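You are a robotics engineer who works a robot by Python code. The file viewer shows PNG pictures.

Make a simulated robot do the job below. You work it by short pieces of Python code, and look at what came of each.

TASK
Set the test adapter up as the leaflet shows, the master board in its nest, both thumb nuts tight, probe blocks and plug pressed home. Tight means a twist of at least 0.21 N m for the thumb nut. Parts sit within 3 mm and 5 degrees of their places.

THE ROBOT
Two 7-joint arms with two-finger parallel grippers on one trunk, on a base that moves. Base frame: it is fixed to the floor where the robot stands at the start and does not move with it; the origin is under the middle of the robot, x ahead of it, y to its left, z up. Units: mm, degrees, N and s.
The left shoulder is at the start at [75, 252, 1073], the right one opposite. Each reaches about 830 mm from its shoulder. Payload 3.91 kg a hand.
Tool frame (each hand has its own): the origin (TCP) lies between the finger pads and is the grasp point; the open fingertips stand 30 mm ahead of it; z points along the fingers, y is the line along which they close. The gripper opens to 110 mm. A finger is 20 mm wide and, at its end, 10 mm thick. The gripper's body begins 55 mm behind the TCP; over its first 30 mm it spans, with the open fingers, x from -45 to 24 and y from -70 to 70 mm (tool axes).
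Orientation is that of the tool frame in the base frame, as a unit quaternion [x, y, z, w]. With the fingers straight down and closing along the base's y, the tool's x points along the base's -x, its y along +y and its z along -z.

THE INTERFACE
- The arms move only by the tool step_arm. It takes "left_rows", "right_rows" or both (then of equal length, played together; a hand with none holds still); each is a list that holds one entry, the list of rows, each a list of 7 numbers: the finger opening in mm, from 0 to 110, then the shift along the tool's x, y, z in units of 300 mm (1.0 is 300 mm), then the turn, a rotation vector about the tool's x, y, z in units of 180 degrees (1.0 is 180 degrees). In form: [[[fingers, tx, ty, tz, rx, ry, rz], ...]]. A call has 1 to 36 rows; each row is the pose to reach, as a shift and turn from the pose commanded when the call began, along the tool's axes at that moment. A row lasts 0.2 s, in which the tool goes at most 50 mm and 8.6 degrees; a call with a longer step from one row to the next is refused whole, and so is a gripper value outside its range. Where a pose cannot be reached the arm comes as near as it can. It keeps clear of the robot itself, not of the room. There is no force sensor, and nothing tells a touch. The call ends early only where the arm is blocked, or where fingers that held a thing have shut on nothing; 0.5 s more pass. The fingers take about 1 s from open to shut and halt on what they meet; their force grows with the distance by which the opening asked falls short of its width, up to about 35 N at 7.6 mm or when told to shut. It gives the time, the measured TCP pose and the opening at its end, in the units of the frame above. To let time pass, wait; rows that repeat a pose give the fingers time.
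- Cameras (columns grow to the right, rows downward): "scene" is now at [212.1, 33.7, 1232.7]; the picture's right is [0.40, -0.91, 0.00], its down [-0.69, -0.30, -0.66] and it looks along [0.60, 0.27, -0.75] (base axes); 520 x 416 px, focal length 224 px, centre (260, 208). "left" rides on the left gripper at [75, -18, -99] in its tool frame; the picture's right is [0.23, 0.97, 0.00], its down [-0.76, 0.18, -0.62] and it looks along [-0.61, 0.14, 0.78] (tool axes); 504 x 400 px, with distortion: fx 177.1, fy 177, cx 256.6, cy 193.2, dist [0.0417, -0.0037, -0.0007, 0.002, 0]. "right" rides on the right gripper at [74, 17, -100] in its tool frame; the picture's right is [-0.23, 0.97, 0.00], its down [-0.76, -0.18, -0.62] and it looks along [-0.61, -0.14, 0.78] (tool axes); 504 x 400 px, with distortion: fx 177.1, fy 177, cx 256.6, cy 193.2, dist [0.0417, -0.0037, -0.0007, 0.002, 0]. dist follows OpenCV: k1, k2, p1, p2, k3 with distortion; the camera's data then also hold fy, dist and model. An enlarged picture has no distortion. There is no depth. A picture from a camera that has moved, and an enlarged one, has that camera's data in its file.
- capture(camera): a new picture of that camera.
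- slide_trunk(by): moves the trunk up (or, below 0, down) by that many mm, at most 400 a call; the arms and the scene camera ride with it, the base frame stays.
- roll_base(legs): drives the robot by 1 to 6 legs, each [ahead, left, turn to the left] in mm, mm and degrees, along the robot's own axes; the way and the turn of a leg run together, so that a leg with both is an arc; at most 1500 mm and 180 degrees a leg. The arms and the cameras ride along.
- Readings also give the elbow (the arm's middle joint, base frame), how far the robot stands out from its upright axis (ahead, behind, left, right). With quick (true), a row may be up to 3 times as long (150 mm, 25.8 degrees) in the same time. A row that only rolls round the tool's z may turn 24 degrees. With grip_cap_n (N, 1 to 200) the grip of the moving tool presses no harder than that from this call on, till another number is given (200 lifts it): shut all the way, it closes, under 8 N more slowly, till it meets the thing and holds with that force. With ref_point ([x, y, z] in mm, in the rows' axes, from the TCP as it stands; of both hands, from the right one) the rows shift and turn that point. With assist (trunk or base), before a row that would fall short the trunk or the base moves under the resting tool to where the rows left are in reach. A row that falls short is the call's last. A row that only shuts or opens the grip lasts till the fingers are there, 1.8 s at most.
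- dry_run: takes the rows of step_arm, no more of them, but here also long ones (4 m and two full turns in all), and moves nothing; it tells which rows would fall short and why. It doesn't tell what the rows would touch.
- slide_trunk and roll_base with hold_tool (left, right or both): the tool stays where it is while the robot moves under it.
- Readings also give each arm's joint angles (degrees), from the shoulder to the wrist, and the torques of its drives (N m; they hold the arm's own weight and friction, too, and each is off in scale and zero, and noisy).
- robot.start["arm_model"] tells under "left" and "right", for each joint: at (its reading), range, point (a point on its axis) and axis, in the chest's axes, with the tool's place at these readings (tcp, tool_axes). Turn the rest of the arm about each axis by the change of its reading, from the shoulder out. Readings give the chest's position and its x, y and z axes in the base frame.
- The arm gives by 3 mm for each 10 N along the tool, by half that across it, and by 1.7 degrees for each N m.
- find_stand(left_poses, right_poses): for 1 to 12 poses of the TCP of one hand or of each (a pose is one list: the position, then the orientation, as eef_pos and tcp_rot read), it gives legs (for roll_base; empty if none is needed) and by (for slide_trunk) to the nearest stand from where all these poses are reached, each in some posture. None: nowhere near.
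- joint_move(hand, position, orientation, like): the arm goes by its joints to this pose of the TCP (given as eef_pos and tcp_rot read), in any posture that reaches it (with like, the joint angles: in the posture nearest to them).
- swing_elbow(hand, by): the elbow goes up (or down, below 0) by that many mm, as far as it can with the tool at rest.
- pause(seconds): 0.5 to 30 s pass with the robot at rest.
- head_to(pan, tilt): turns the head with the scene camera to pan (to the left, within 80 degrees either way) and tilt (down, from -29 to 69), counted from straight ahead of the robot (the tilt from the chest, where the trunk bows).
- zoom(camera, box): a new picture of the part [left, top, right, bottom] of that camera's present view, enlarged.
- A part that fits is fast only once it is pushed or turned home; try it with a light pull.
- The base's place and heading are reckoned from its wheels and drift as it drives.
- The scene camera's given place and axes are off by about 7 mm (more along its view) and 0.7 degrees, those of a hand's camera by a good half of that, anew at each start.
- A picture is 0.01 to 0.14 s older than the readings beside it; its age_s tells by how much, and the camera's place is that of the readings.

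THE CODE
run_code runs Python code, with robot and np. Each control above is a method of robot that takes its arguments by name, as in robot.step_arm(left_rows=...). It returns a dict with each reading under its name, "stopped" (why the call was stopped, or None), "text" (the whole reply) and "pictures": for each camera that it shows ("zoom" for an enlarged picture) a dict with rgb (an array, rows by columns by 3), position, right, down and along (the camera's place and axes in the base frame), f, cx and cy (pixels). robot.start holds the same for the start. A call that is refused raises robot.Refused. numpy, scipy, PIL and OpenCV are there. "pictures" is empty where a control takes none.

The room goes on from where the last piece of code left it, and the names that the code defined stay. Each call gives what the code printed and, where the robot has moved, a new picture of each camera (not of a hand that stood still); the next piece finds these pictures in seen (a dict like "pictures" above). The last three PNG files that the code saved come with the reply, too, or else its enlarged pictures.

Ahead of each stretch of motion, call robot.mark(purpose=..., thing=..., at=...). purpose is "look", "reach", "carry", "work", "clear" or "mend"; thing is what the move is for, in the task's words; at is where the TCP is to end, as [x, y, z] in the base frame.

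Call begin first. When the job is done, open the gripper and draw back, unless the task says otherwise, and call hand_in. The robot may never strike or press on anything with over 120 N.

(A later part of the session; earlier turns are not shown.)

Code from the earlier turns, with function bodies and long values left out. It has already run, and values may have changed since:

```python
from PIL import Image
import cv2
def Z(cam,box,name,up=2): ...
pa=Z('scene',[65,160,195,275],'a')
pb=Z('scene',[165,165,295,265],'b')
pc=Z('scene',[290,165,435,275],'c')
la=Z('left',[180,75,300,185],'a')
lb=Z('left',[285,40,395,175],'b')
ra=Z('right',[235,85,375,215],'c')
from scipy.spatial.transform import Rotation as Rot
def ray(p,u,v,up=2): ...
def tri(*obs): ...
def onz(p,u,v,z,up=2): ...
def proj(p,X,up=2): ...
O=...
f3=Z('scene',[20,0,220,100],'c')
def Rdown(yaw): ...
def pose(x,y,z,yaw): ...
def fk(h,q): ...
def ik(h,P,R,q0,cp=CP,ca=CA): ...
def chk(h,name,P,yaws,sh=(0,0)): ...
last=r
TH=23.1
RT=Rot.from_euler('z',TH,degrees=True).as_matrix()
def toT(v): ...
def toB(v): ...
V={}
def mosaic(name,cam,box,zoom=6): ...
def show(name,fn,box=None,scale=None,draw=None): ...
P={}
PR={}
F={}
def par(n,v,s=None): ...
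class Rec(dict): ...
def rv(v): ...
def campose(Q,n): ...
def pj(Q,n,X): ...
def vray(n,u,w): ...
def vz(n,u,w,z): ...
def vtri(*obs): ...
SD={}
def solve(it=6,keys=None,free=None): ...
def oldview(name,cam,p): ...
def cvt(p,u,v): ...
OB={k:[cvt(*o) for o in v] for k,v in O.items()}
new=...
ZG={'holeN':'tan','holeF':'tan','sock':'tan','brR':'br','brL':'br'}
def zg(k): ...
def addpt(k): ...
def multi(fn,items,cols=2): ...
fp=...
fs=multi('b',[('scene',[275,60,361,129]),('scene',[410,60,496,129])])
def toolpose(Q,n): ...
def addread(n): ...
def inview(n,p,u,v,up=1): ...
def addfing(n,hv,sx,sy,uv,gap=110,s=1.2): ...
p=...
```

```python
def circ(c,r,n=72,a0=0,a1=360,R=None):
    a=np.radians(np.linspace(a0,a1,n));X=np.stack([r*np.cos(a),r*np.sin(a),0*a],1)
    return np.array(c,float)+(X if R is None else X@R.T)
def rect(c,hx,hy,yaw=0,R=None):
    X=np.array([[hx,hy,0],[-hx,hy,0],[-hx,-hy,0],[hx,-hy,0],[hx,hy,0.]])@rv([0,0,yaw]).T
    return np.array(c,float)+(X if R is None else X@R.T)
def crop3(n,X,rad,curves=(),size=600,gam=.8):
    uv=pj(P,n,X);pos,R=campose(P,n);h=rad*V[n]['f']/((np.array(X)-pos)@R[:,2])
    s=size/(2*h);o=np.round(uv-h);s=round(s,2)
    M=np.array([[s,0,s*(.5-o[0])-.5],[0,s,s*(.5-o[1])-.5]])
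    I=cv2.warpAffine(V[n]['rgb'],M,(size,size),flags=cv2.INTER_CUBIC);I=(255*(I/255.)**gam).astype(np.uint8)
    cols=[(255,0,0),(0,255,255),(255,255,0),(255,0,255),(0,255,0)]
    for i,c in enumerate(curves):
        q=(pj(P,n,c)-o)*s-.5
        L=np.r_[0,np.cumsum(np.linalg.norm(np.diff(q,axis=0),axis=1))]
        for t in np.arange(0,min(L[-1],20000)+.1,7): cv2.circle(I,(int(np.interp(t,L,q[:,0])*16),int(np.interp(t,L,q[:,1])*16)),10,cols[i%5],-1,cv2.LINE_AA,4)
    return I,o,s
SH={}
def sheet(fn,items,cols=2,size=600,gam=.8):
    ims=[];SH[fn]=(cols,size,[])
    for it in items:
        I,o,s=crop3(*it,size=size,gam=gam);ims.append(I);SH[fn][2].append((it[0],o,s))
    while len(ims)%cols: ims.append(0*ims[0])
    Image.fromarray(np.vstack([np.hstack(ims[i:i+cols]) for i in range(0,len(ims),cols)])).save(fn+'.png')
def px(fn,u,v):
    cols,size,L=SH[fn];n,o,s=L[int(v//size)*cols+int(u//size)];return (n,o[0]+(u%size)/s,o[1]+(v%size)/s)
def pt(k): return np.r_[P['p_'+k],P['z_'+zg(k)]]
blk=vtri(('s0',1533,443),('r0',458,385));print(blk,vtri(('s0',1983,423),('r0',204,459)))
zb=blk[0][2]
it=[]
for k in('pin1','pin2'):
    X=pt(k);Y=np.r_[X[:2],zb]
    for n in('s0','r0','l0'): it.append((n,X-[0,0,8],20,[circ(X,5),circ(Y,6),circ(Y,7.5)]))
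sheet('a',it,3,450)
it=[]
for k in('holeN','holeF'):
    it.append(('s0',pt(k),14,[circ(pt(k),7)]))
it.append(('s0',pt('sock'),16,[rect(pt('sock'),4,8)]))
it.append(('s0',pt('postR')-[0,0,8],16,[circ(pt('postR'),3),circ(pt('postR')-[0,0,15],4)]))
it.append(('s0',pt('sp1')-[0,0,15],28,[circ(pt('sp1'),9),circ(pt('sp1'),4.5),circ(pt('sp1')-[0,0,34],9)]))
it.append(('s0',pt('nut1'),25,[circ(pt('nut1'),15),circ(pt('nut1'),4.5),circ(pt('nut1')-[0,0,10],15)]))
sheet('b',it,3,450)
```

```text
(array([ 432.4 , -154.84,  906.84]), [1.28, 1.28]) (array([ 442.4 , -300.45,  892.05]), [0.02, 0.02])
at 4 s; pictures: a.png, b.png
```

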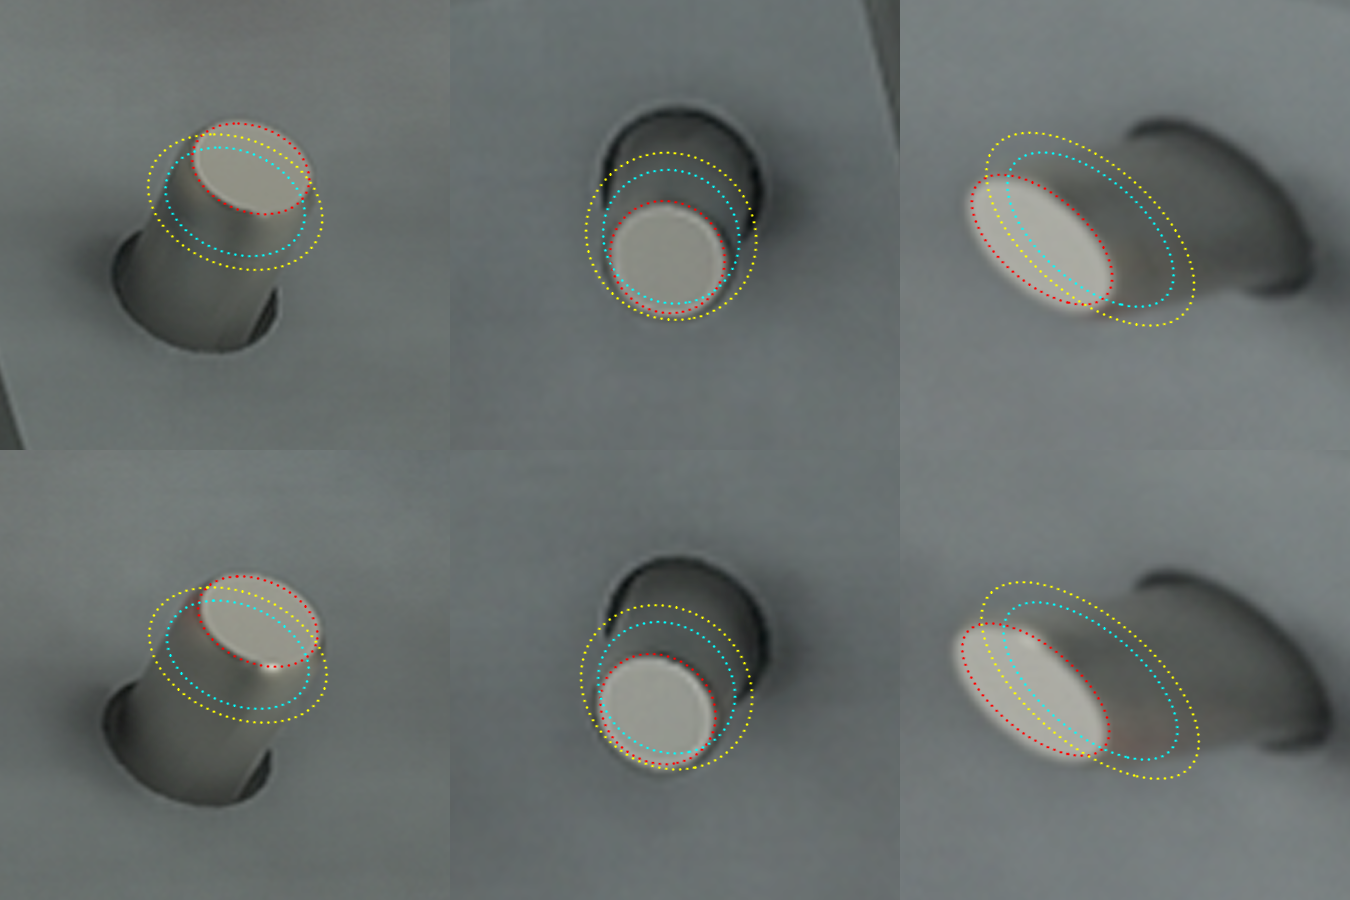

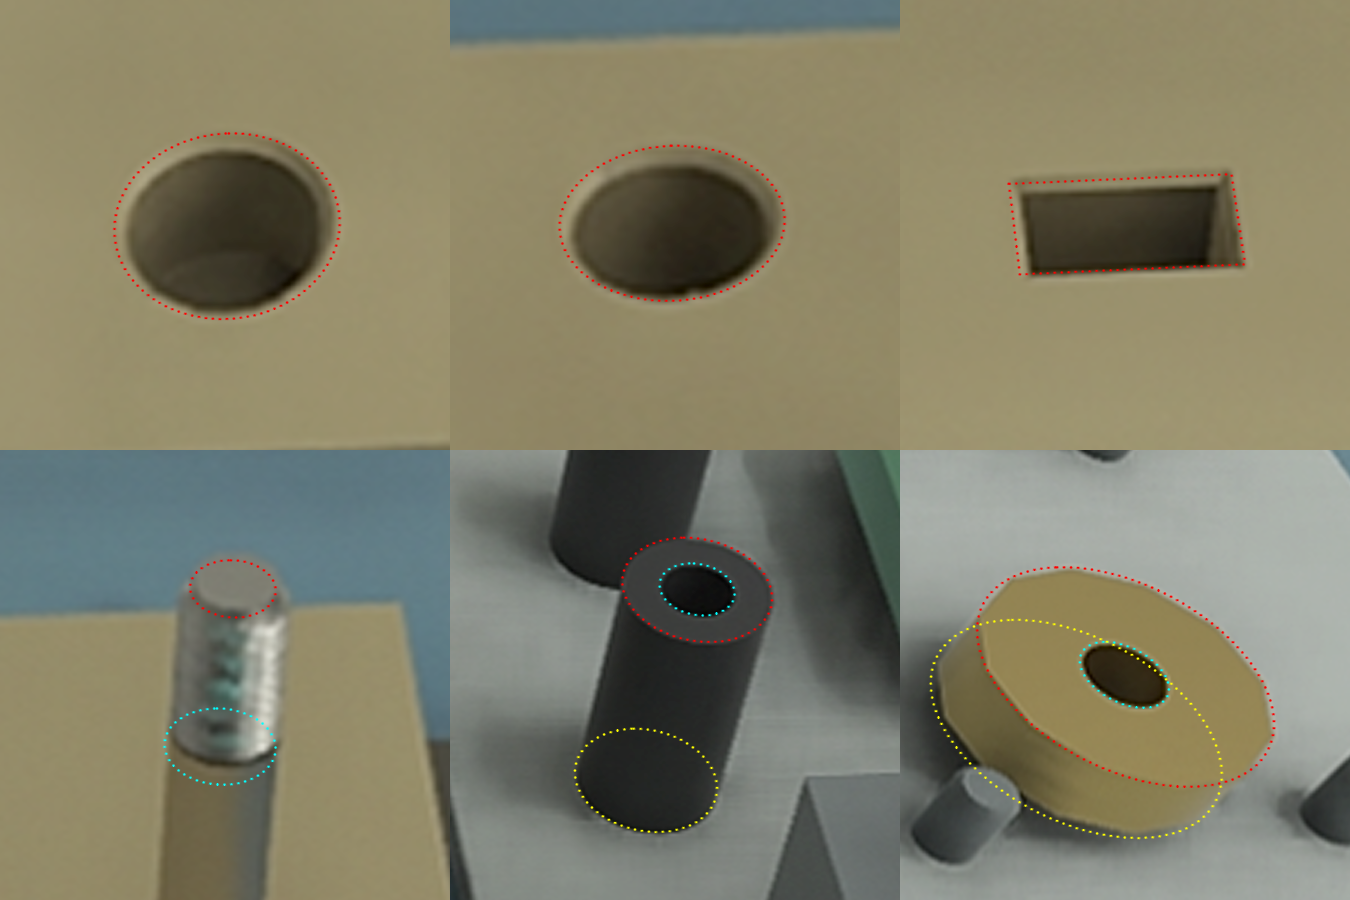

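```python
from scipy.spatial.transform import Slerp
R0=np.diag([-1.,1,-1])
# commanded state per hand, table frame: x,y,z,yaw,tilt about x,tilt about y,gap
def RS(s): return rv([s[4],s[5],0])@rv([0,0,s[3]])@R0
CMD={h:np.r_[toolpose(P,n)[0],23.5-TH,0,0,110.] for h,n in(('left','l0'),('right','r0'))}
def rows_of(h,S):
    c=CMD[h];Rc=RS(c)
    return [[float(np.clip(s[6],0,110))]+[float(x) for x in Rc.T@(s[:3]-c[:3])/300]+[float(x) for x in Rot.from_matrix(Rc.T@RS(s)).as_rotvec()/np.pi] for s in S]
def W(h,base=None,**k):
    s=(CMD[h] if base is None else base).copy()
    for n,v in k.items():
        if n=='p': s[:len(v)]=v
        elif n=='d': s[:len(v)]+=v
        else: s[['x','y','z','yaw','tx','ty','g'].index(n)]=v
    return s
def path(h,wps,v=42,w=8.,blend=40,acc=16,vend=None):
    pts=[CMD[h]]+list(wps);sc=np.array([1,1,1,v/w,v/w,v/w,0.])
    def dist(d): return np.maximum(np.linalg.norm(d[...,:3],axis=-1),np.linalg.norm(d[...,3:6],axis=-1)*v/w)+1e-6
    D=[pts[0]]
    for i in range(1,len(pts)-1):
        a,b,c=pts[i-1],pts[i],pts[i+1]
        ra=min(blend/dist(b-a),.5);rc=min(blend/dist(c-b),.5);A=b+(a-b)*ra;C=b+(c-b)*rc
        D+=[(1-t)**2*A+2*t*(1-t)*b+t*t*C for t in np.linspace(0,1,20)]
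    D=np.array(D+[pts[-1]]);L=np.r_[0,np.cumsum(dist(np.diff(D,axis=0)))]
    for n in range(1,400):
        i=np.arange(n);st=np.minimum(np.minimum((i+.6)*acc,(n-i-.6)*acc),v)
        if st.sum()>=L[-1]: break
    u=np.cumsum(st)/st.sum()*L[-1]
    return np.stack([np.interp(u,L,D[:,j]) for j in range(7)],1)
def state(p,R,yaw0):
    M=R@R0.T;z=M[:,2];t=np.degrees(np.cross([0,0,1],z));M2=rv(t).T@M
    y=np.degrees(np.arctan2(M2[1,0],M2[0,0]));return np.r_[p,yaw0+(y-yaw0+180)%360-180,t[:2]]
def meas(h,r=None):
    r=last if r is None else r
    a=state(toT(r[h+'_eef_pos']),RT.T@Rot.from_quat(r[h+'_tcp_rot']).as_matrix(),CMD[h][3])
    p=r['pictures'].get(h) or robot.capture(camera=h)['pictures'][h]
    m=P['mt_'+h];R=Rot.from_matrix(RT.T@np.stack([p['right'],p['down'],p['along']],1)).as_matrix()@rv(m[3:]).T
    return state(toT(p['position'])-R@m[:3],R,CMD[h][3]),a
LOG=[]
def play(quiet=False,**k):
    global last
    S={h:np.array(k.pop(h)) for h in('left','right') if h in k};n=max(len(s) for s in S.values())
    S={h:np.vstack([s]+[s[-1:]]*(n-len(s))) for h,s in S.items()}
    nch=int(np.ceil(n/36))
    for idx in np.array_split(np.arange(n),nch):
        last=robot.step_arm(**{h+'_rows':[rows_of(h,s[idx])] for h,s in S.items()},**k)
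        for h in S: CMD[h]=S[h][idx[-1]].copy()
        if last['stopped']: print('STOPPED',last['text']);raise RuntimeError('stopped')
    for h in S:
        c,a=meas(h);LOG.append((h,CMD[h].copy(),c,a,{k:v for k,v in last.items() if k!='pictures'}))
        if not quiet: print(h,'t',last['clock'],'cmd',CMD[h],'\n   cam-cmd',c-CMD[h][:6],'read-cmd',a-CMD[h][:6],'gap',last[h+'_finger_gap'],'\n   q',last[h+'_joint angles'],'tau',last[h+'_joint torques'])
    return last
def mark(purpose,thing,s): robot.mark(purpose=purpose,thing=thing,at=[round(float(x),1) for x in toB(s[:3])])
def go(h,wps,purpose=None,thing=None,kw={},**k):
    if purpose: mark(purpose,thing,wps[-1])
    return play(**{h:path(h,wps,**k)},**kw)
def dry(h,S):
    r=robot.dry_run(**{h+'_rows':[rows_of(h,S)]});print(r['text'])
print(CMD,state(*toolpose(P,'r0'),0),state(*toolpose(P,'l0'),0))
h='right'
a=W(h,p=[461.5,-179.5,1010],yaw=0,g=30);b=W(h,a,z=950)
S=path(h,[a,b]);print(S);dry(h,S)
go(h,[a,b],'reach','first locating pin');print(last['text'],last['pictures'].keys())
```

```text
{'left': array([ 373.96,  217.15, 1209.74,    0.4 ,    0.  ,    0.  ,  110.  ]), 'right': array([ 411.18, -132.92, 1171.38,    0.4 ,    0.  ,    0.  ,  110.  ])} [ 411.18 -132.92 1171.38    0.44    0.02   -0.01] [ 373.96  217.15 1209.74    0.51   -0.29    0.06]
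[[ 413.57 -135.14 1163.71    0.38    0.      0.    106.2 ]
 [ 419.95 -141.04 1143.26    0.33    0.      0.     96.06]
 [ 430.32 -150.63 1110.01    0.25    0.      0.     79.58]
 [ 440.78 -160.32 1076.45    0.16    0.      0.     62.94]
 [ 451.22 -169.99 1042.88    0.08    0.      0.     46.34]
 [ 459.21 -177.38 1008.12    0.02    0.      0.     33.64]
 [ 461.5  -179.5   975.01    0.      0.      0.     30.  ]
 [ 461.5  -179.5   955.56    0.      0.      0.     30.  ]
 [ 461.5  -179.5   950.      0.      0.      0.     30.  ]]
every row is in reach
right t 5.9 cmd [ 461.5 -179.5  950.     0.     0.     0.    30. ] 
   cam-cmd [ 0.58 -0.51 -0.5  -0.05 -0.11  0.18] read-cmd [-1.29  0.6   0.5  -0.03 -0.09  0.14] gap 29.7 
   q [131.0, 44.0, -89.3, 114.5, -80.7, 94.0, -108.6] tau [12.14, 0.24, 6.91, 0.05, -0.17, -0.09, 0.08]
clock: 5.9
left_eef_pos: [258.5, 347.0, 1209.5]
left_tcp_rot: [-0.204, 0.979, -0.003, 0.0]
left_finger_gap: 110.0
left_joint angles: [164.1, 43.8, -83.2, 102.8, -48.6, 115.2, -109.2]
left_joint torques: [11.99, -2.94, 7.15, -2.19, 0.19, -0.04, -0.07]
left_elbow: [60.8, 529.0, 1250.1]
right_eef_pos: [493.5, 16.0, 950.5]
right_tcp_rot: [-0.2, 0.98, -0.001, -0.001]
right_finger_gap: 29.7
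right_joint angles: [131.0, 44.0, -89.3, 114.5, -80.7, 94.0, -108.6]
right_joint torques: [12.14, 0.24, 6.91, 0.05, -0.17, -0.09, 0.08]
right_elbow: [491.4, -289.8, 1116.3]
right joints allow a turn about the tool's z of: [280.0, -60.0]
trunk travel left (down, up): [-336.0, 178.0]
robot x, y, heading: [-1.4, 0.5, 23.5]
stands out: [508.0, 309.0, 530.0, 525.0]
chest position: [54.0, 23.4, 1083.5]
chest axes: [[0.7807, 0.3396, -0.5246], [-0.3989, 0.917, 0.0], [0.481, 0.2093, 0.8514]]
head pan, tilt: [-4.0, 50.0] dict_keys([])
at 6 s; pictures: scene, right
```

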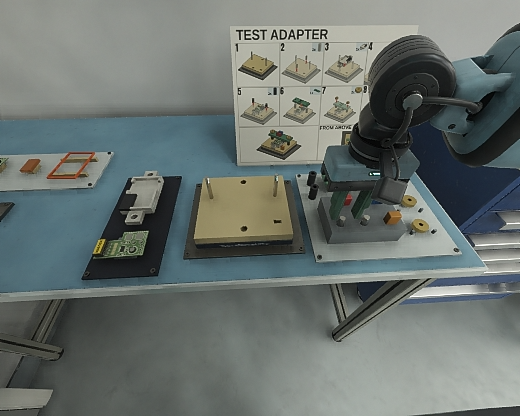

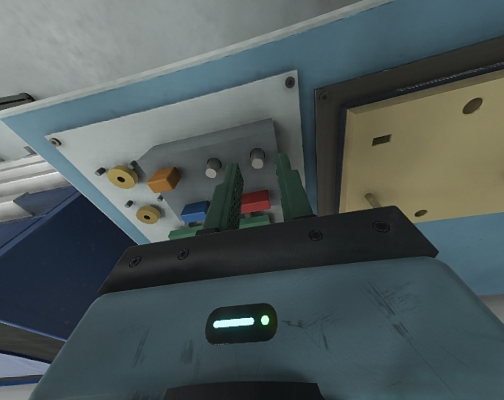

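```python
from scipy.ndimage import map_coordinates,gaussian_filter1d
C={}  # curves: name -> function(Q) -> points
def Pq(Q,k): return np.r_[Q['p_'+k],Q['z_'+zg(k)]]
def seg(a,b,n=30,m=.04): return np.array(a)+np.linspace(m,1-m,n)[:,None]*(np.array(b)-a)
par('r_hole',[6.2,.8],[.3,.3]);par('r_pin',5,.3);par('r_hex',2.1,.3);par('r_nut',4.3,.3);par('r_sp',4.4,.3);par('r_sock',[3.3,7.3,.8],[.4,.4,.3])
for k in('holeN','holeF'): C[k]=lambda Q,k=k:circ(Pq(Q,k)-[0,0,Q['r_hole'][1]],Q['r_hole'][0],36,0,350)
for k in('pin1','pin2','nut1','nut2','sp1','sp2'): C[k]=lambda Q,k=k:circ(Pq(Q,k),Q['r_'+k[:-1]][0],36,0,350)
SCR=[k for k in OB if zg(k)=='screw']
for k in SCR: C[k]=lambda Q,k=k:circ(Pq(Q,k),Q['r_hex'][0],24,0,345)
for k,a,b in(('eN','cNL','cNR'),('eR','cNR','cFR'),('eF','cFR','cFL'),('eL','cFL','cNL')): C[k]=lambda Q,a=a,b=b:seg(Pq(Q,a),Pq(Q,b),60)
def occl(n,X):
    # hidden by the hand's own fingers or body
    v=V[n]
    if v['cam']=='scene': return np.zeros(len(X),bool)
    p,R=toolpose(P,n);c=R.T@(campose(P,n)[0]-p);Y=(X-p)@R;g=v['st'][v['cam']+'_finger_gap']/2
    t=np.linspace(0,.985,150)[:,None,None];S=c+t*(Y-c);x,y,z=S[...,0],np.abs(S[...,1]),S[...,2]
    return (((np.abs(x)<11.5)&(y>g-.5)&(y<g+np.where(z>2,13,24))&(z<31.5))|((x<27)&(x>-46)&(y<80)&(z<-53))).any(0)
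def edges(n,X,wmm,thr=2.,own=True):
    v=V[n];uv=pj(P,n,X);t=np.gradient(uv,axis=0);t/=np.linalg.norm(t,axis=1)[:,None]+1e-9;nr=np.stack([-t[:,1],t[:,0]],1)
    pos,R=campose(P,n);dep=(X-pos)@R[:,2];w=max(2.5,wmm*v['f']/max(np.median(dep),30))
    s=np.arange(-w-3,w+3.01,.25);tt=np.linspace(-2,2,5)
    G=uv[:,None,None]+nr[:,None,None]*s[None,:,None,None]+t[:,None,None]*tt[None,None,:,None]-.5
    I=np.stack([map_coordinates(v['rgb'][...,c],[G[...,1],G[...,0]],order=1,output=float) for c in range(3)],-1)
    ok=(I.sum(-1).min((1,2))>0)&(dep>30)
    if own: ok&=~occl(n,X)
    g=np.linalg.norm(gaussian_filter1d(I.mean(2),3,axis=1,order=1),axis=-1)*4
    lm=(g>=np.roll(g,1,1))&(g>=np.roll(g,-1,1))&(np.abs(s)<=w)
    j=(g*lm*np.exp(-.5*(s/w)**2)).argmax(1);i=np.arange(len(j));ok&=(g[i,j]>thr)&lm[i,j]
    return ok,uv+nr*s[j][:,None],nr
def addedge(n,k,wmm,own=True,sig=.6,minn=6):
    ok,q,nr=edges(n,C[k](P),wmm,own=own);F.pop(('e',n,k),None)
    if ok.sum()<minn: return
    f=lambda Q:((pj(Q,n,C[k](Q)[ok])-q[ok])*nr[ok]).sum(1)/sig
    f.w=min(1,6/ok.sum());F['e',n,k]=f
def report(n): print(n,'noise',P['n_'+n],' '.join('%s:%d/%.1f'%(k[2],len(F[k](P)),np.median(np.abs(F[k](P)))*.6) for k in F if k[0]=='e' and k[1]==n))
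STATIC=['holeN','holeF','eN','eR','eF','eL']+SCR
def register(n,ks,ws=(2.5,1.2,.6)):
    addread(n);pr=PR['n_'+n];PR['n_'+n]=(pr[0],np.array([1.]*3+[.2]*3))
    for w in ws:
        for k in ks: addedge(n,k,w,sig=.6*max(1,w/.4))
        solve(5,[k for k in F if k[0]=='e' and k[1]==n],lambda m:m=='n_'+n)
    for k in ks: addedge(n,k,ws[-1])
    PR['n_'+n]=pr;report(n)
mosaic('r1','right',[45,70,504,228],5)
ks=STATIC+['pin1','pin2','nut1','nut2']
register('r1',[k for k in ks if k not in('eL','sFL','sFR','kFR','kNR','kNL','tFL','sNL')])
sheet('a',[('r1',pt(k),14,[C[k](P)]) for k in('pin1','pin2','holeN','holeF','tNL','sNR')],3,450)
show('r1','b',None,.6)
```

```text
r1 noise [-0.44  1.01  0.41  0.   -0.09 -0.07] holeN:36/0.7 eN:35/1.0 eR:27/0.6 sNR:24/1.0 tNL:24/0.3 tNR:24/0.6 pin1:36/0.4 pin2:36/0.5 nut1:36/1.0 nut2:36/0.2
b r1 box [0, 0, 2243, 793] scale 0.6
at 6 s; pictures: a.png, b.png
```

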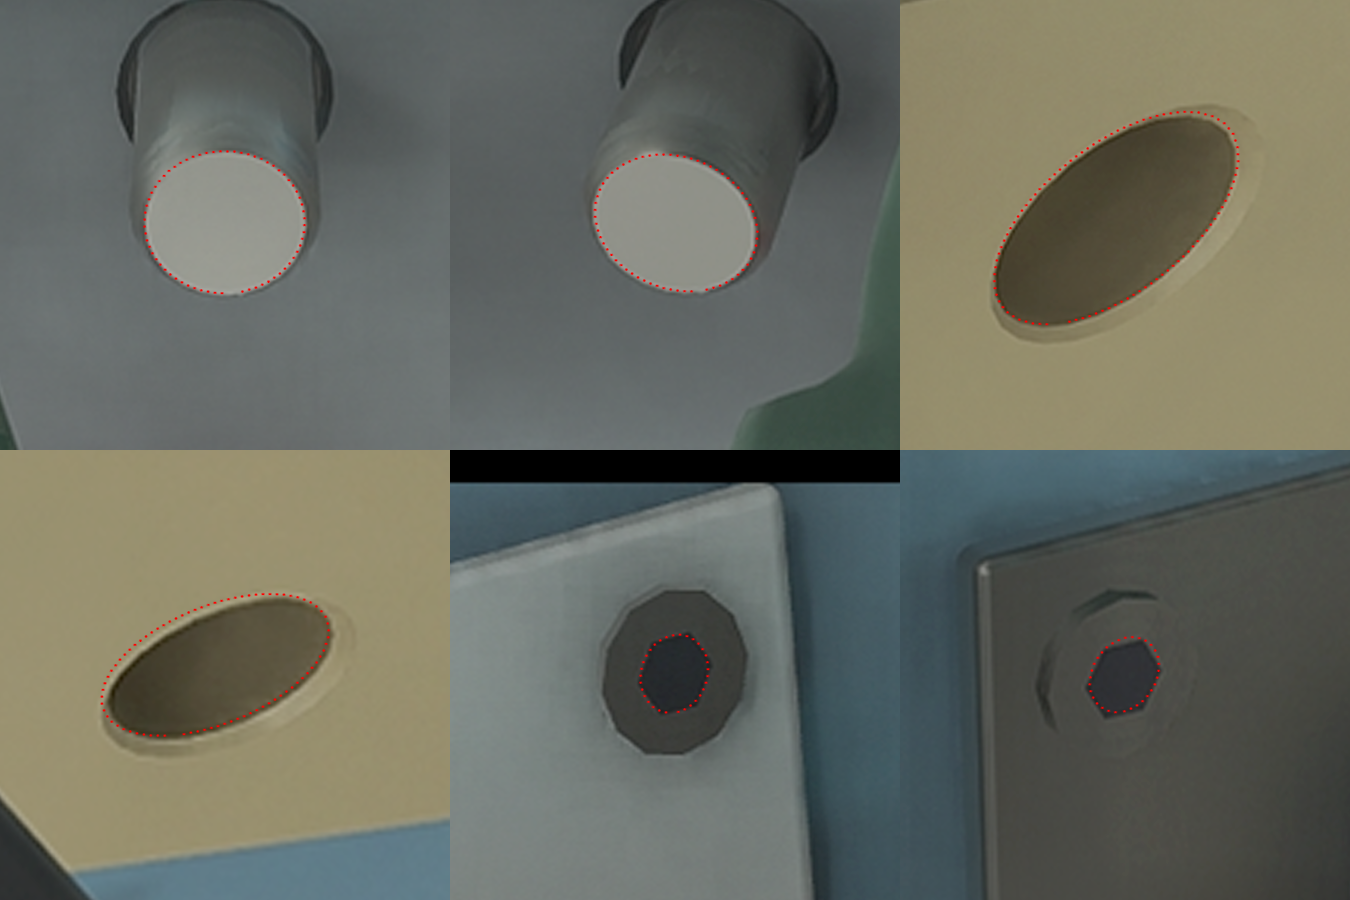

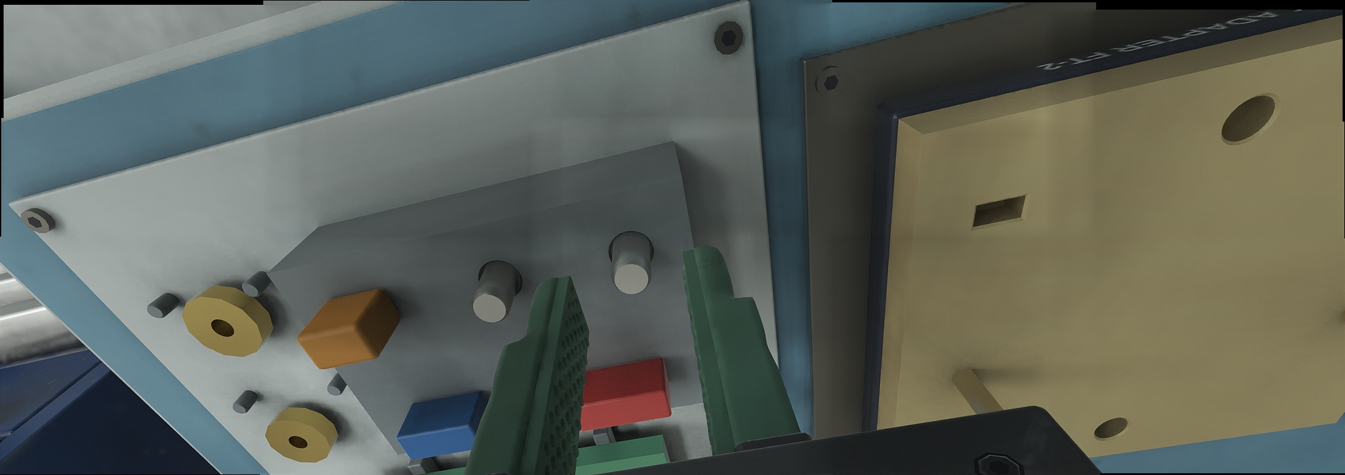

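```python
for n in P:
    if n.startswith('n_'): PR[n]=(np.zeros(6),np.array([.6]*3+[.12]*3))
def campose(Q,n):
    v=V[n];m=Q['m_'+v['cam']]
    if 'n_'+n not in P: par('n_'+n,np.zeros(6),[.6]*3+[.12]*3)
    e=Q['n_'+n]
    pos=v['pos']+v['R']@m[:3]+e[:3];R=rv(e[3:])@v['R']@rv(m[3:])
    if v.get('pre'):
        o=Q['odo'];Ro=rv([0,0,o[2]]);pos=Ro@pos+np.r_[o[:2],0];R=Ro@R
    return pos,R
for k in list(F):
    if k[0]=='pt': F[k].w=.1 if k[1] in('holeN','holeF','sock') else .4
for rep in range(2):
    for k in STATIC+['pin1','pin2','nut1','nut2','sp1','sp2']:
        for n in('s0','r0','l0'):
            if k[0]=='e' or any(o[0]==n for o in OB[k]): addedge(n,k,.8,sig=.9 if n=='l0' else .6)
    for k in list(F):
        if k[:2]==('e','r1'): addedge('r1',k[2],.6)
    addedge('r1','holeF',.8,own=False)
    solve(8)
for n in('s0','r0','l0','r1'): report(n)
for n in P:
    if n[0] in 'mozfr': print(n,P[n],SD[n])
for k in OB: print(k,P['p_'+k],end='; ')
def tstate(n): return state(*toolpose(P,n),CMD[V[n]['cam']][3])
print();print(tstate('r1'),tstate('r1')-CMD['right'][:6])
def fingers(n,Q=P):
    p,R=toolpose(Q,n);g=Q['fing'];gap=V[n]['st'][V[n]['cam']+'_finger_gap']
    return [p+np.array([[g[0],s*(gap/2+g[1]),0],[g[0],s*(gap/2+g[1]),g[2]],[-g[0],s*(gap/2+g[1]),g[2]],[-g[0],s*(gap/2+g[1]),0]])@R.T for s in(1,-1)]
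p,R=toolpose(P,'r1')
sheet('a',[('r1',p+R@[0,0,22],28,fingers('r1'))],1,900,.6)
```

```text
s0 noise [ 0.22 -0.06 -0.07 -0.02  0.   -0.01] holeN:36/0.2 holeF:36/0.1 eN:60/0.2 eR:60/0.2 eF:60/0.1 eL:60/0.2 sNL:24/0.1 sNR:24/0.0 sFR:24/0.2 tNL:24/0.1 tFL:24/0.2 tFR:24/0.2 kNL:24/0.2 kNR:24/0.0 kFR:24/0.1 sFL:24/0.1 tNR:24/0.2 pin1:36/0.1 pin2:36/0.2 nut1:36/0.0 nut2:36/0.0 sp1:36/0.2 sp2:36/0.1
r0 noise [ 0.05 -0.31 -0.35 -0.07 -0.02  0.06] holeN:36/0.2 eN:60/0.0 eR:60/2.0 eF:31/0.2 eL:48/0.2 sNL:24/0.2 sNR:24/0.2 sFR:24/0.2 tNL:24/0.2 tFL:23/0.3 kNL:24/0.2 kNR:24/0.2 tNR:24/0.0 pin1:36/0.1 pin2:36/0.0 nut1:36/0.0 nut2:17/0.2 sp1:36/0.0 sp2:36/0.2
l0 noise [ 0.06  0.35 -0.08 -0.04  0.01 -0.06] holeN:36/0.2 eN:60/0.0 eR:46/0.2 eF:11/0.2 eL:60/0.2 sNL:24/0.3 sNR:24/0.2 tNL:24/0.2 kNL:24/0.2 kNR:24/0.3 kFR:24/0.3 sFL:24/0.4 pin1:36/0.2 pin2:36/0.2 sp1:36/0.3 sp2:36/0.3
r1 noise [-0.42  0.68  0.51  0.01  0.01 -0.03] holeN:36/0.1 eN:35/0.0 eR:27/0.1 sNR:24/0.2 tNL:24/0.2 tNR:24/0.4 pin1:36/0.1 pin2:36/0.1 nut1:36/0.2 nut2:36/0.0 holeF:36/0.2
m_scene [ 8.93 -6.46  1.98  0.04  0.1  -0.3 ] [0.64 0.67 0.71 0.11 0.1  0.1 ]
m_left [ 1.24  6.1   3.11 -0.11 -0.24  0.26] [0.55 0.62 0.71 0.12 0.11 0.1 ]
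m_right [-0.75 -1.06 -5.36  0.1   0.04  0.02] [0.44 0.53 0.62 0.09 0.09 0.09]
odo [0.34 0.01 0.11] [0.5  0.7  0.07]
z_tan [889.38] [0.66]
z_post [947.21] [0.86]
z_screw [858.52] [0.68]
z_sp [889.49] [0.73]
z_pin [911.52] [0.67]
z_nut [869.39] [0.75]
z_br [877.63] [0.97]
z_nestH [877.25] [1.]
z_b [871.29] [0.8]
mt_right [  72.75   16.72 -100.06  -27.31  -34.6    98.79] [0.43 0.43 0.41 0.11 0.11 0.09]
mt_left [ 75.25 -17.67 -99.48 -32.64 -25.72  73.79] [0.48 0.5  0.47 0.13 0.13 0.11]
fing [ 9.75  0.87 30.15] [0.08 0.14 0.49]
r_hole [6.12 0.76] [0.03 0.15]
r_pin [5.] [0.03]
r_hex [2.07] [0.02]
r_nut [4.24] [0.04]
r_sp [4.29] [0.06]
Traceback (most recent call last):
  File "code18", line 23, in <module>
    if n[0] in 'mozfr': print(n,P[n],SD[n])
                                     ~~^^^
KeyError: 'r_sock'
at 6 s; pictures: none, as the robot has not moved
```

```python
F.pop(('e','r0','eR'));solve(3)
for k in OB: print(k,P['p_'+k],end='; ')
def tstate(n): return state(*toolpose(P,n),CMD[V[n]['cam']][3])
print();print(tstate('r1'),tstate('r1')-CMD['right'][:6])
def fingers(n,Q=P):
    p,R=toolpose(Q,n);g=Q['fing'];gap=V[n]['st'][V[n]['cam']+'_finger_gap']
    return [p+np.array([[g[0],s*(gap/2+g[1]),0],[g[0],s*(gap/2+g[1]),g[2]],[-g[0],s*(gap/2+g[1]),g[2]],[-g[0],s*(gap/2+g[1]),0]])@R.T for s in(1,-1)]
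p,R=toolpose(P,'r1')
sheet('a',[('r1',p+R@[0,0,22],28,fingers('r1')+[circ(np.r_[P['p_pin1'],891.5],7),circ(np.r_[P['p_pin1'],891.5],6)])],1,900,.6)
```

```text
holeN [463.52   0.46]; holeF [589.69   0.38]; cNL [446.66  90.82]; cNR [446.48 -89.39]; cFR [606.79 -89.68]; postL [544.78  66.54]; postR [544.44 -65.3 ]; sock [476.38 -63.53]; sNL [434.66 107.75]; sNR [ 434.45 -106.38]; sFR [ 618.52 -106.59]; tNL [ 414.38 -137.39]; tFL [ 638.56 -137.65]; tFR [ 638.28 -402.05]; sp1 [ 566.16 -155.44]; sp2 [ 609.63 -160.47]; pin1 [ 461.3  -179.46]; pin2 [ 461.24 -224.46]; nut1 [ 467.58 -353.8 ]; nut2 [ 534.2  -363.68]; brR [ 601.24 -335.76]; brL [ 601.3  -203.71]; nestH [513.48 220.37]; bA [429.33 183.68]; bB [481.63 185.9 ]; bC [479.86 232.41]; kNL [404.85 277.73]; kNR [404.7  163.82]; kFR [648.8  163.43]; cFL [606.9   90.64]; sFL [618.8  107.55]; tNR [ 414.07 -401.72]; nestH2 [639.75 220.01]; bD [426.59 268.09]; 
[ 461.44 -179.02  950.27   -0.09   -0.09    0.16] [-0.06  0.48  0.27 -0.09 -0.09  0.16]
at 6 s; pictures: a.png
```

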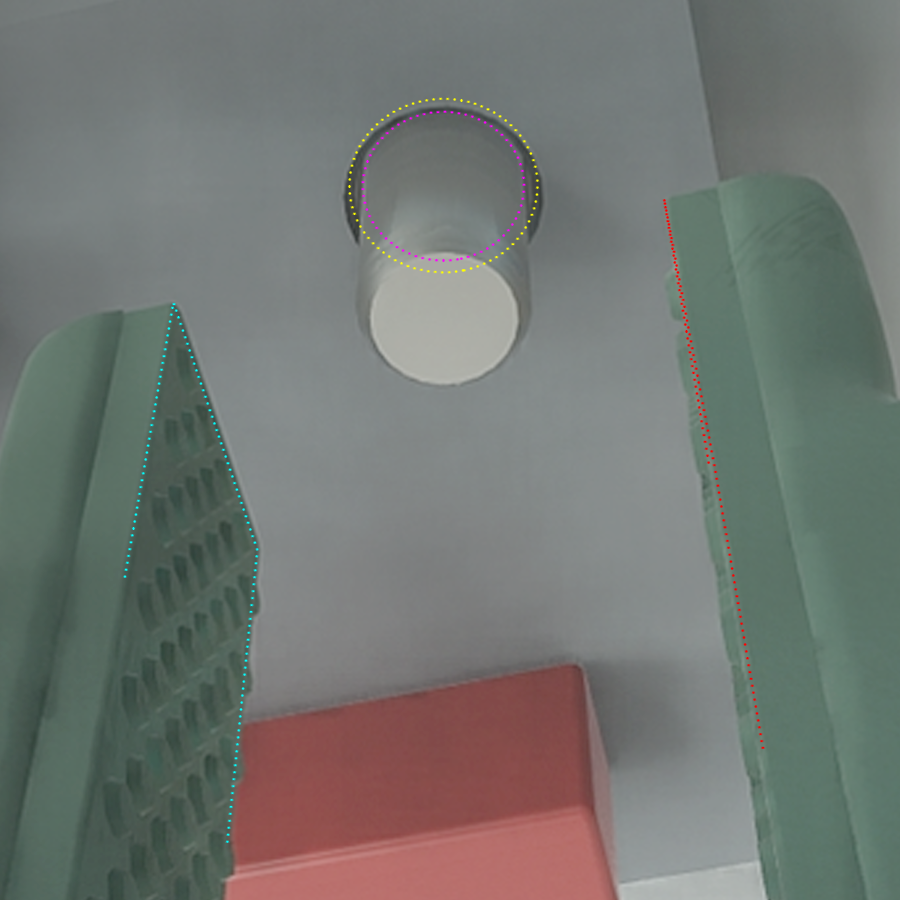

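```python
def grip(h,g,n=1,**k): return play(**{h:[W(h,g=g)]*n},**k)
def seq(h,*parts):
    # chain of paths and grip rows as one list of rows
    c0=CMD[h].copy();S=[]
    for p in parts:
        if np.isscalar(p): s=[W(h,g=p)]
        else:
            wps,k=p if isinstance(p,tuple) else (p,{})
            ws=[];b=CMD[h]
            for w in wps: b=W(h,b,**w);ws.append(b)
            s=list(path(h,ws,**k))
        S+=s;CMD[h]=S[-1].copy()
    CMD[h]=c0;return np.array(S)
def do(h,purpose,thing,*parts,**k):
    S=seq(h,*parts);mark(purpose,thing,S[-1]);return play(**{h:S},**k)
h='right'
do(h,'reach','first locating pin',([dict(p=[461.35,-179.9,928.3])],dict(acc=8)),0)
do(h,'carry','first locating pin',([dict(z=985),dict(p=[463.55,0.,975]),dict(z=950)],dict(blend=25,acc=10)))
mosaic('r2','right',[100,60,440,228],5)
show('r2','a',None,.7)
```

```text
right t 7.4 cmd [ 461.35 -179.9   928.3     0.      0.      0.      0.  ] 
   cam-cmd [ 1.26  1.16 -0.67 -0.11 -0.01  0.16] read-cmd [-0.44 -0.93  0.   -0.26 -0.2   0.16] gap 10.7 
   q [128.7, 44.4, -90.3, 115.2, -83.3, 92.2, -108.6] tau [12.43, 0.0, 6.86, 0.48, -0.12, 0.12, 0.12]
right t 10.1 cmd [463.55   0.   950.     0.     0.     0.     0.  ] 
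   cam-cmd [ 2.36 -0.53 -1.63 -0.08  0.    0.21] read-cmd [ 0.11 -1.32 -1.5  -0.26 -0.2   0.16] gap 10.7 
   q [130.9, 14.4, -89.3, 97.7, -80.5, 91.9, -96.0] tau [14.25, 0.9, 7.35, 0.37, -0.17, -0.06, 0.1]
a r2 box [0, 0, 1683, 839] scale 0.7
at 10 s; pictures: scene, right, a.png
```

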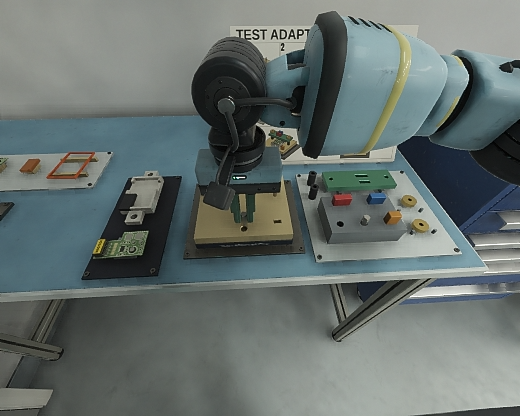

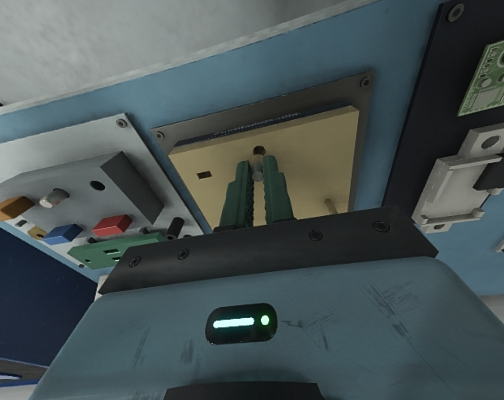

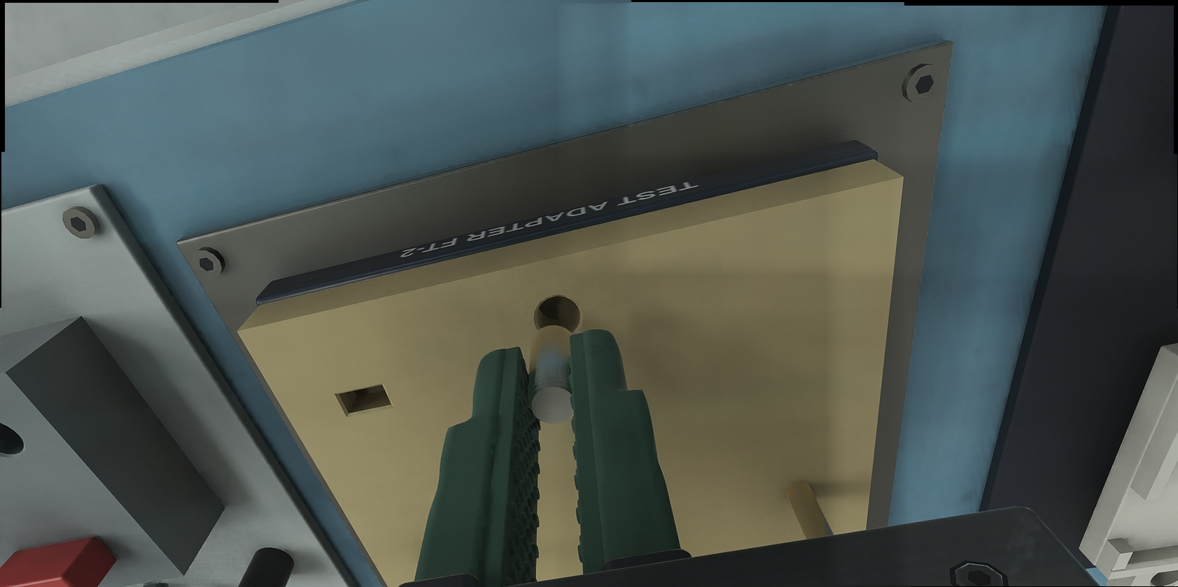

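```python
def rawbox(cam,X,rad,ref):
    uv=pj(P,ref,X);v=V[ref];c=np.array([(uv[0]-v['cx'])/v['f']*223.7+260,(uv[1]-v['cy'])/v['f']*223.7+208]);return [c[0]-rad,c[1]-rad*.8,c[0]+rad,c[1]+rad*.8]
register('r2',['holeN','eN','eR','eL','sNL','sNR','tNL'])
mosaic('s2','scene',[180,195,335,262]);register('s2',['holeN','eN','eR','sNL','sNR','tNL'])
solve(4);report('r2');report('s2')
print(tstate('r2'),tstate('r2')-CMD['right'][:6],pt('holeN'),P['m_right'],P['mt_right'])
def pincurves(n,o,L=30):
    p,R=toolpose(P,n);o=np.array(o,float)
    return [circ(p+R@o,5,R=R),circ(p+R@(o+[0,0,L-2]),6,R=R),circ(p+R@(o+[0,0,L]),5,R=R)]
cv=pincurves('r2',[0,0,17],28)+[C['holeN'](P)]
X=pt('holeN')+[0,0,22]
sheet('a',[('r2',X,24,cv),('s2',X,28,cv)],2,700,.7)
```

```text
r2 noise [-1.06 -0.86  0.87  0.03  0.05 -0.02] holeN:24/0.5 eN:60/0.0 eR:34/0.0 eL:39/0.2 sNL:24/0.3 sNR:24/0.2 tNL:24/0.2
s2 noise [ 0.13 -0.21  0.01  0.   -0.01  0.  ] holeN:36/0.5 eN:60/0.0 eR:38/0.2 sNL:24/0.0 sNR:24/0.0 tNL:24/0.2
r2 noise [-0.91 -0.37  0.45 -0.02  0.01 -0.04] holeN:24/0.1 eN:60/0.1 eR:34/0.1 eL:39/0.1 sNL:24/0.2 sNR:24/0.2 tNL:24/0.2
s2 noise [ 0.06 -0.1   0.   -0.01 -0.   -0.01] holeN:36/0.3 eN:60/0.0 eR:38/0.1 sNL:24/0.1 sNR:24/0.1 tNL:24/0.2
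[464.53  -1.2  948.84  -0.16  -0.06   0.2 ] [ 0.98 -1.2  -1.16 -0.16 -0.06  0.2 ] [463.39   0.61 889.14] [-1.09 -1.22 -5.83  0.13  0.02  0.04] [  72.29   16.83 -100.06  -27.34  -34.54   98.77]
at 10 s; pictures: a.png
```

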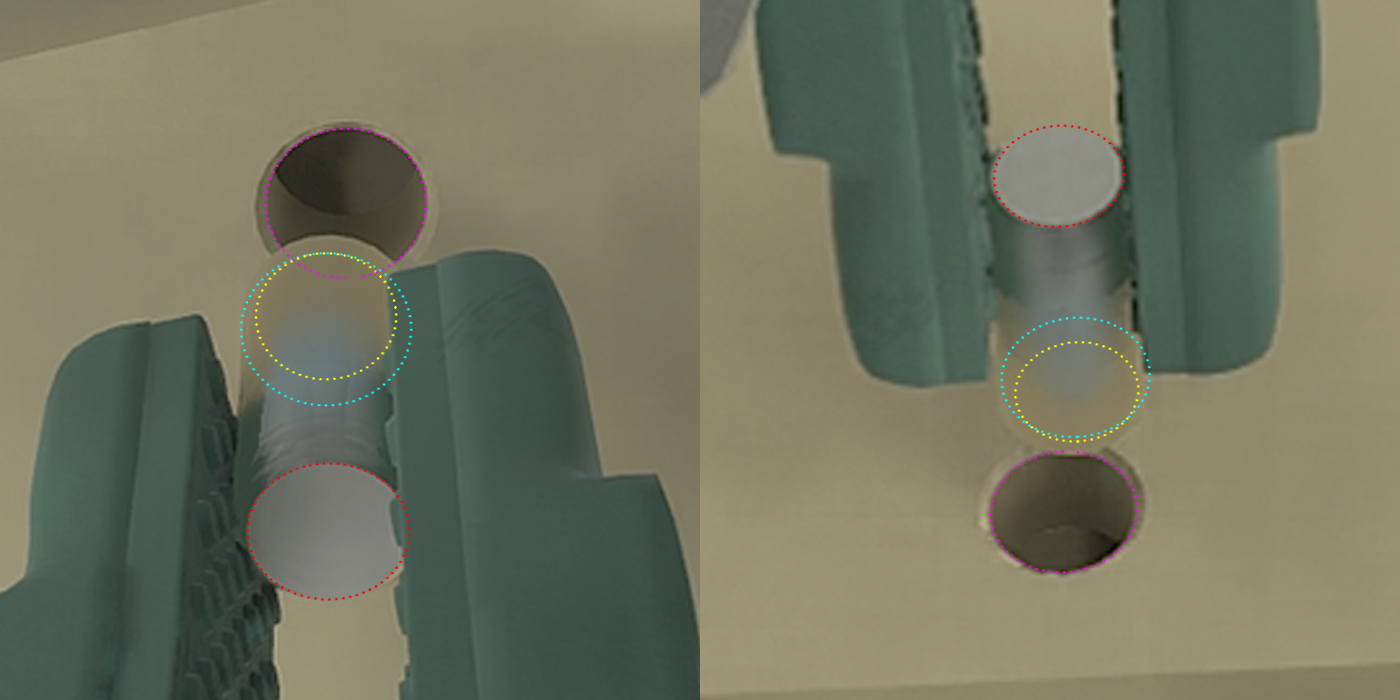

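```python
NV=[2]
BASEK=['holeN','holeF','eN','eR','eL','eF','sNL','sNR','tNL']
def look(h,ks=BASEK,box=None,zoom=5,full=True):
    NV[0]+=1;n=h[0]+str(NV[0])
    mosaic(n,h,box or ([100,0,470,228] if h=='right' else [40,0,410,228]),zoom)
    if h!='scene':
        campose(P,n);c=tstate(n);a=meas(h)[1];P['n_'+n][:3]=(a[:3]-c[:3])*.4
    register(n,ks)
    if full: solve(2)
    if h!='scene': print(n,'true',tstate(n),'true-cmd',tstate(n)-CMD[h][:6])
    return n
def tp(n,o): p,R=toolpose(P,n);return p+R@np.array(o,float)
do(h,'carry','first locating pin',([dict(d=[-1,1.85,-11])],dict(acc=5)))
n=look(h,['eN','eR','eL','sNL','sNR','tNL']);print(tp(n,[0,0,47])-pt('holeN'))
sheet('a',[(n,pt('holeN')+[0,0,10],24,pincurves(n,[0,0,17],30)+[C['holeN'](P)])],1,700,.7)
```

```text
right t 11.1 cmd [462.55   1.85 939.     0.     0.     0.     0.  ] 
   cam-cmd [-0.27 -2.52 -0.23 -0.22 -0.14  0.17] read-cmd [-0.42 -0.88 -0.1  -0.26 -0.2   0.16] gap 10.7 
   q [129.9, 14.2, -90.0, 98.2, -81.6, 91.0, -95.3] tau [14.15, 1.16, 7.4, 0.71, -0.18, -0.11, 0.18]
r3 noise [ 0.23  1.27 -0.71  0.09  0.04  0.06] eN:60/0.2 eR:34/0.0 eL:34/0.0 sNL:24/0.1 sNR:24/0.2 tNL:24/0.3
r3 true [462.29   0.83 938.28  -0.19  -0.09   0.18] true-cmd [-0.26 -1.02 -0.72 -0.19 -0.09  0.18]
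[-1.09  0.21  1.82]
at 11 s; pictures: scene, right, a.png
```

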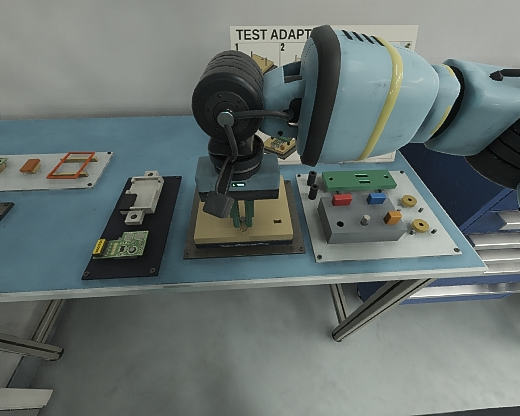

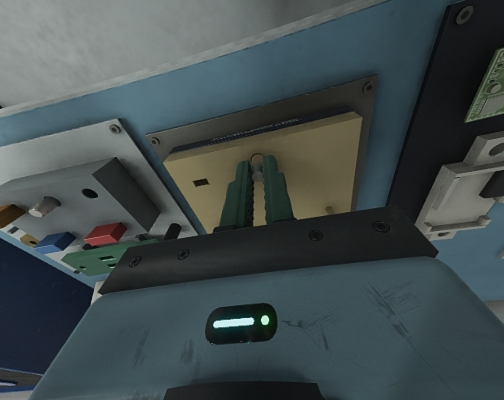

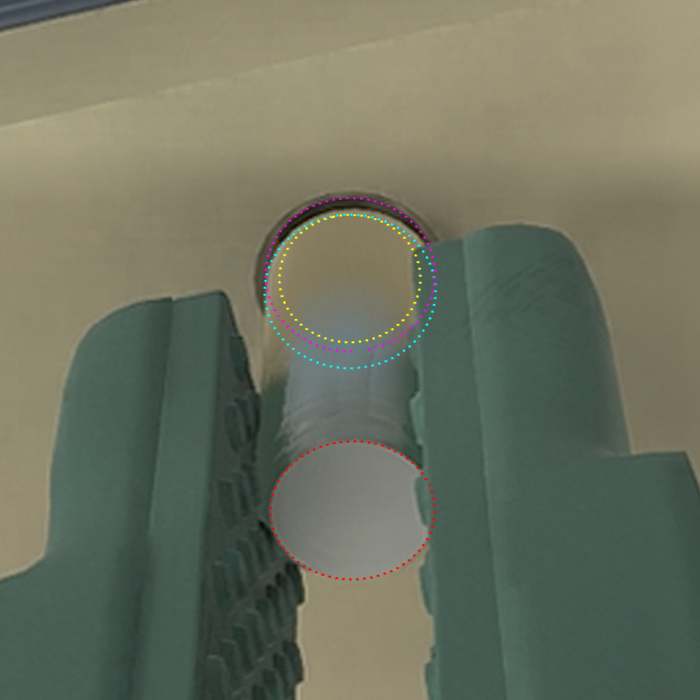

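```python
do(h,'work','first locating pin',([dict(d=[.85,-.15,-1]),dict(d=[0,0,-15.3])],dict(acc=2.5,v=4,blend=1)))
n=look(h,['eN','eR','eL','sNL','sNR','tNL']);print(tp(n,[0,0,47])-pt('holeN'))
sheet('a',[(n,pt('holeN')+[0,0,10],24,pincurves(n,[0,0,17],30)[:1]+[C['holeN'](P)])],1,700,.7)
```

```text
right t 12.4 cmd [463.4   1.7 922.7   0.    0.    0.    0. ] 
   cam-cmd [ 0.55 -0.53  0.99 -0.3  -0.26 -0.04] read-cmd [ 0.4  -1.66  1.2  -0.26 -0.36 -0.04] gap 10.7 
   q [129.0, 14.0, -91.8, 98.3, -82.8, 89.3, -95.2] tau [12.38, -0.26, 6.27, 1.61, 0.35, -0.66, 0.16]
r4 noise [-0.49 -0.23  0.18 -0.04  0.02  0.07] eN:57/0.2 eR:29/0.1 eL:29/0.0 sNL:24/0.3 sNR:24/0.2 tNL:24/0.3
r4 true [463.53   0.84 923.87  -0.25  -0.31  -0.01] true-cmd [ 0.13 -0.86  1.17 -0.25 -0.31 -0.01]
[  0.22   0.15 -12.64]
at 12 s; pictures: scene, right, a.png
```

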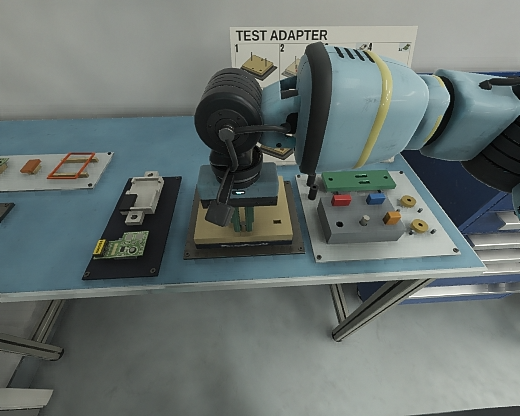

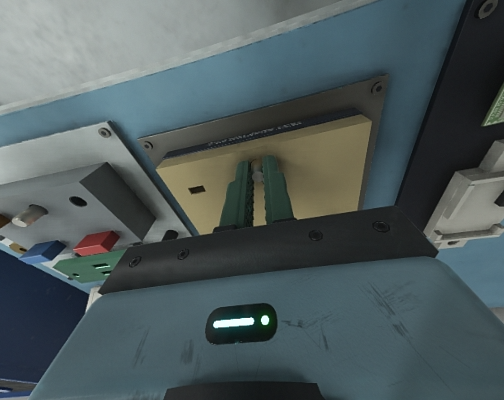

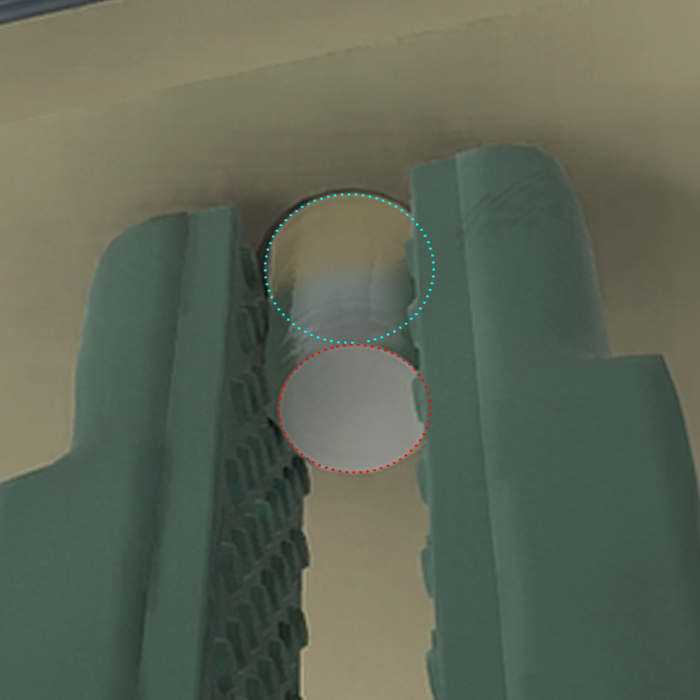

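```python
X=pt('holeN')
sheet('a',[(m,X-[0,0,5],10,[circ(X-[0,0,d],6.12) for d in(10,12,14)]) for m in('r2','s2')],2,600,.6)
print(P['z_tan'],P['z_pin'],P['m_right'],P['mt_right'],P['fing'])
```

```text
[889.51] [911.59] [-0.93 -1.3  -5.86  0.14  0.03  0.04] [  72.18   16.58 -100.    -27.35  -34.52   98.77] [ 9.75  0.89 30.15]
at 12 s; pictures: a.png
```

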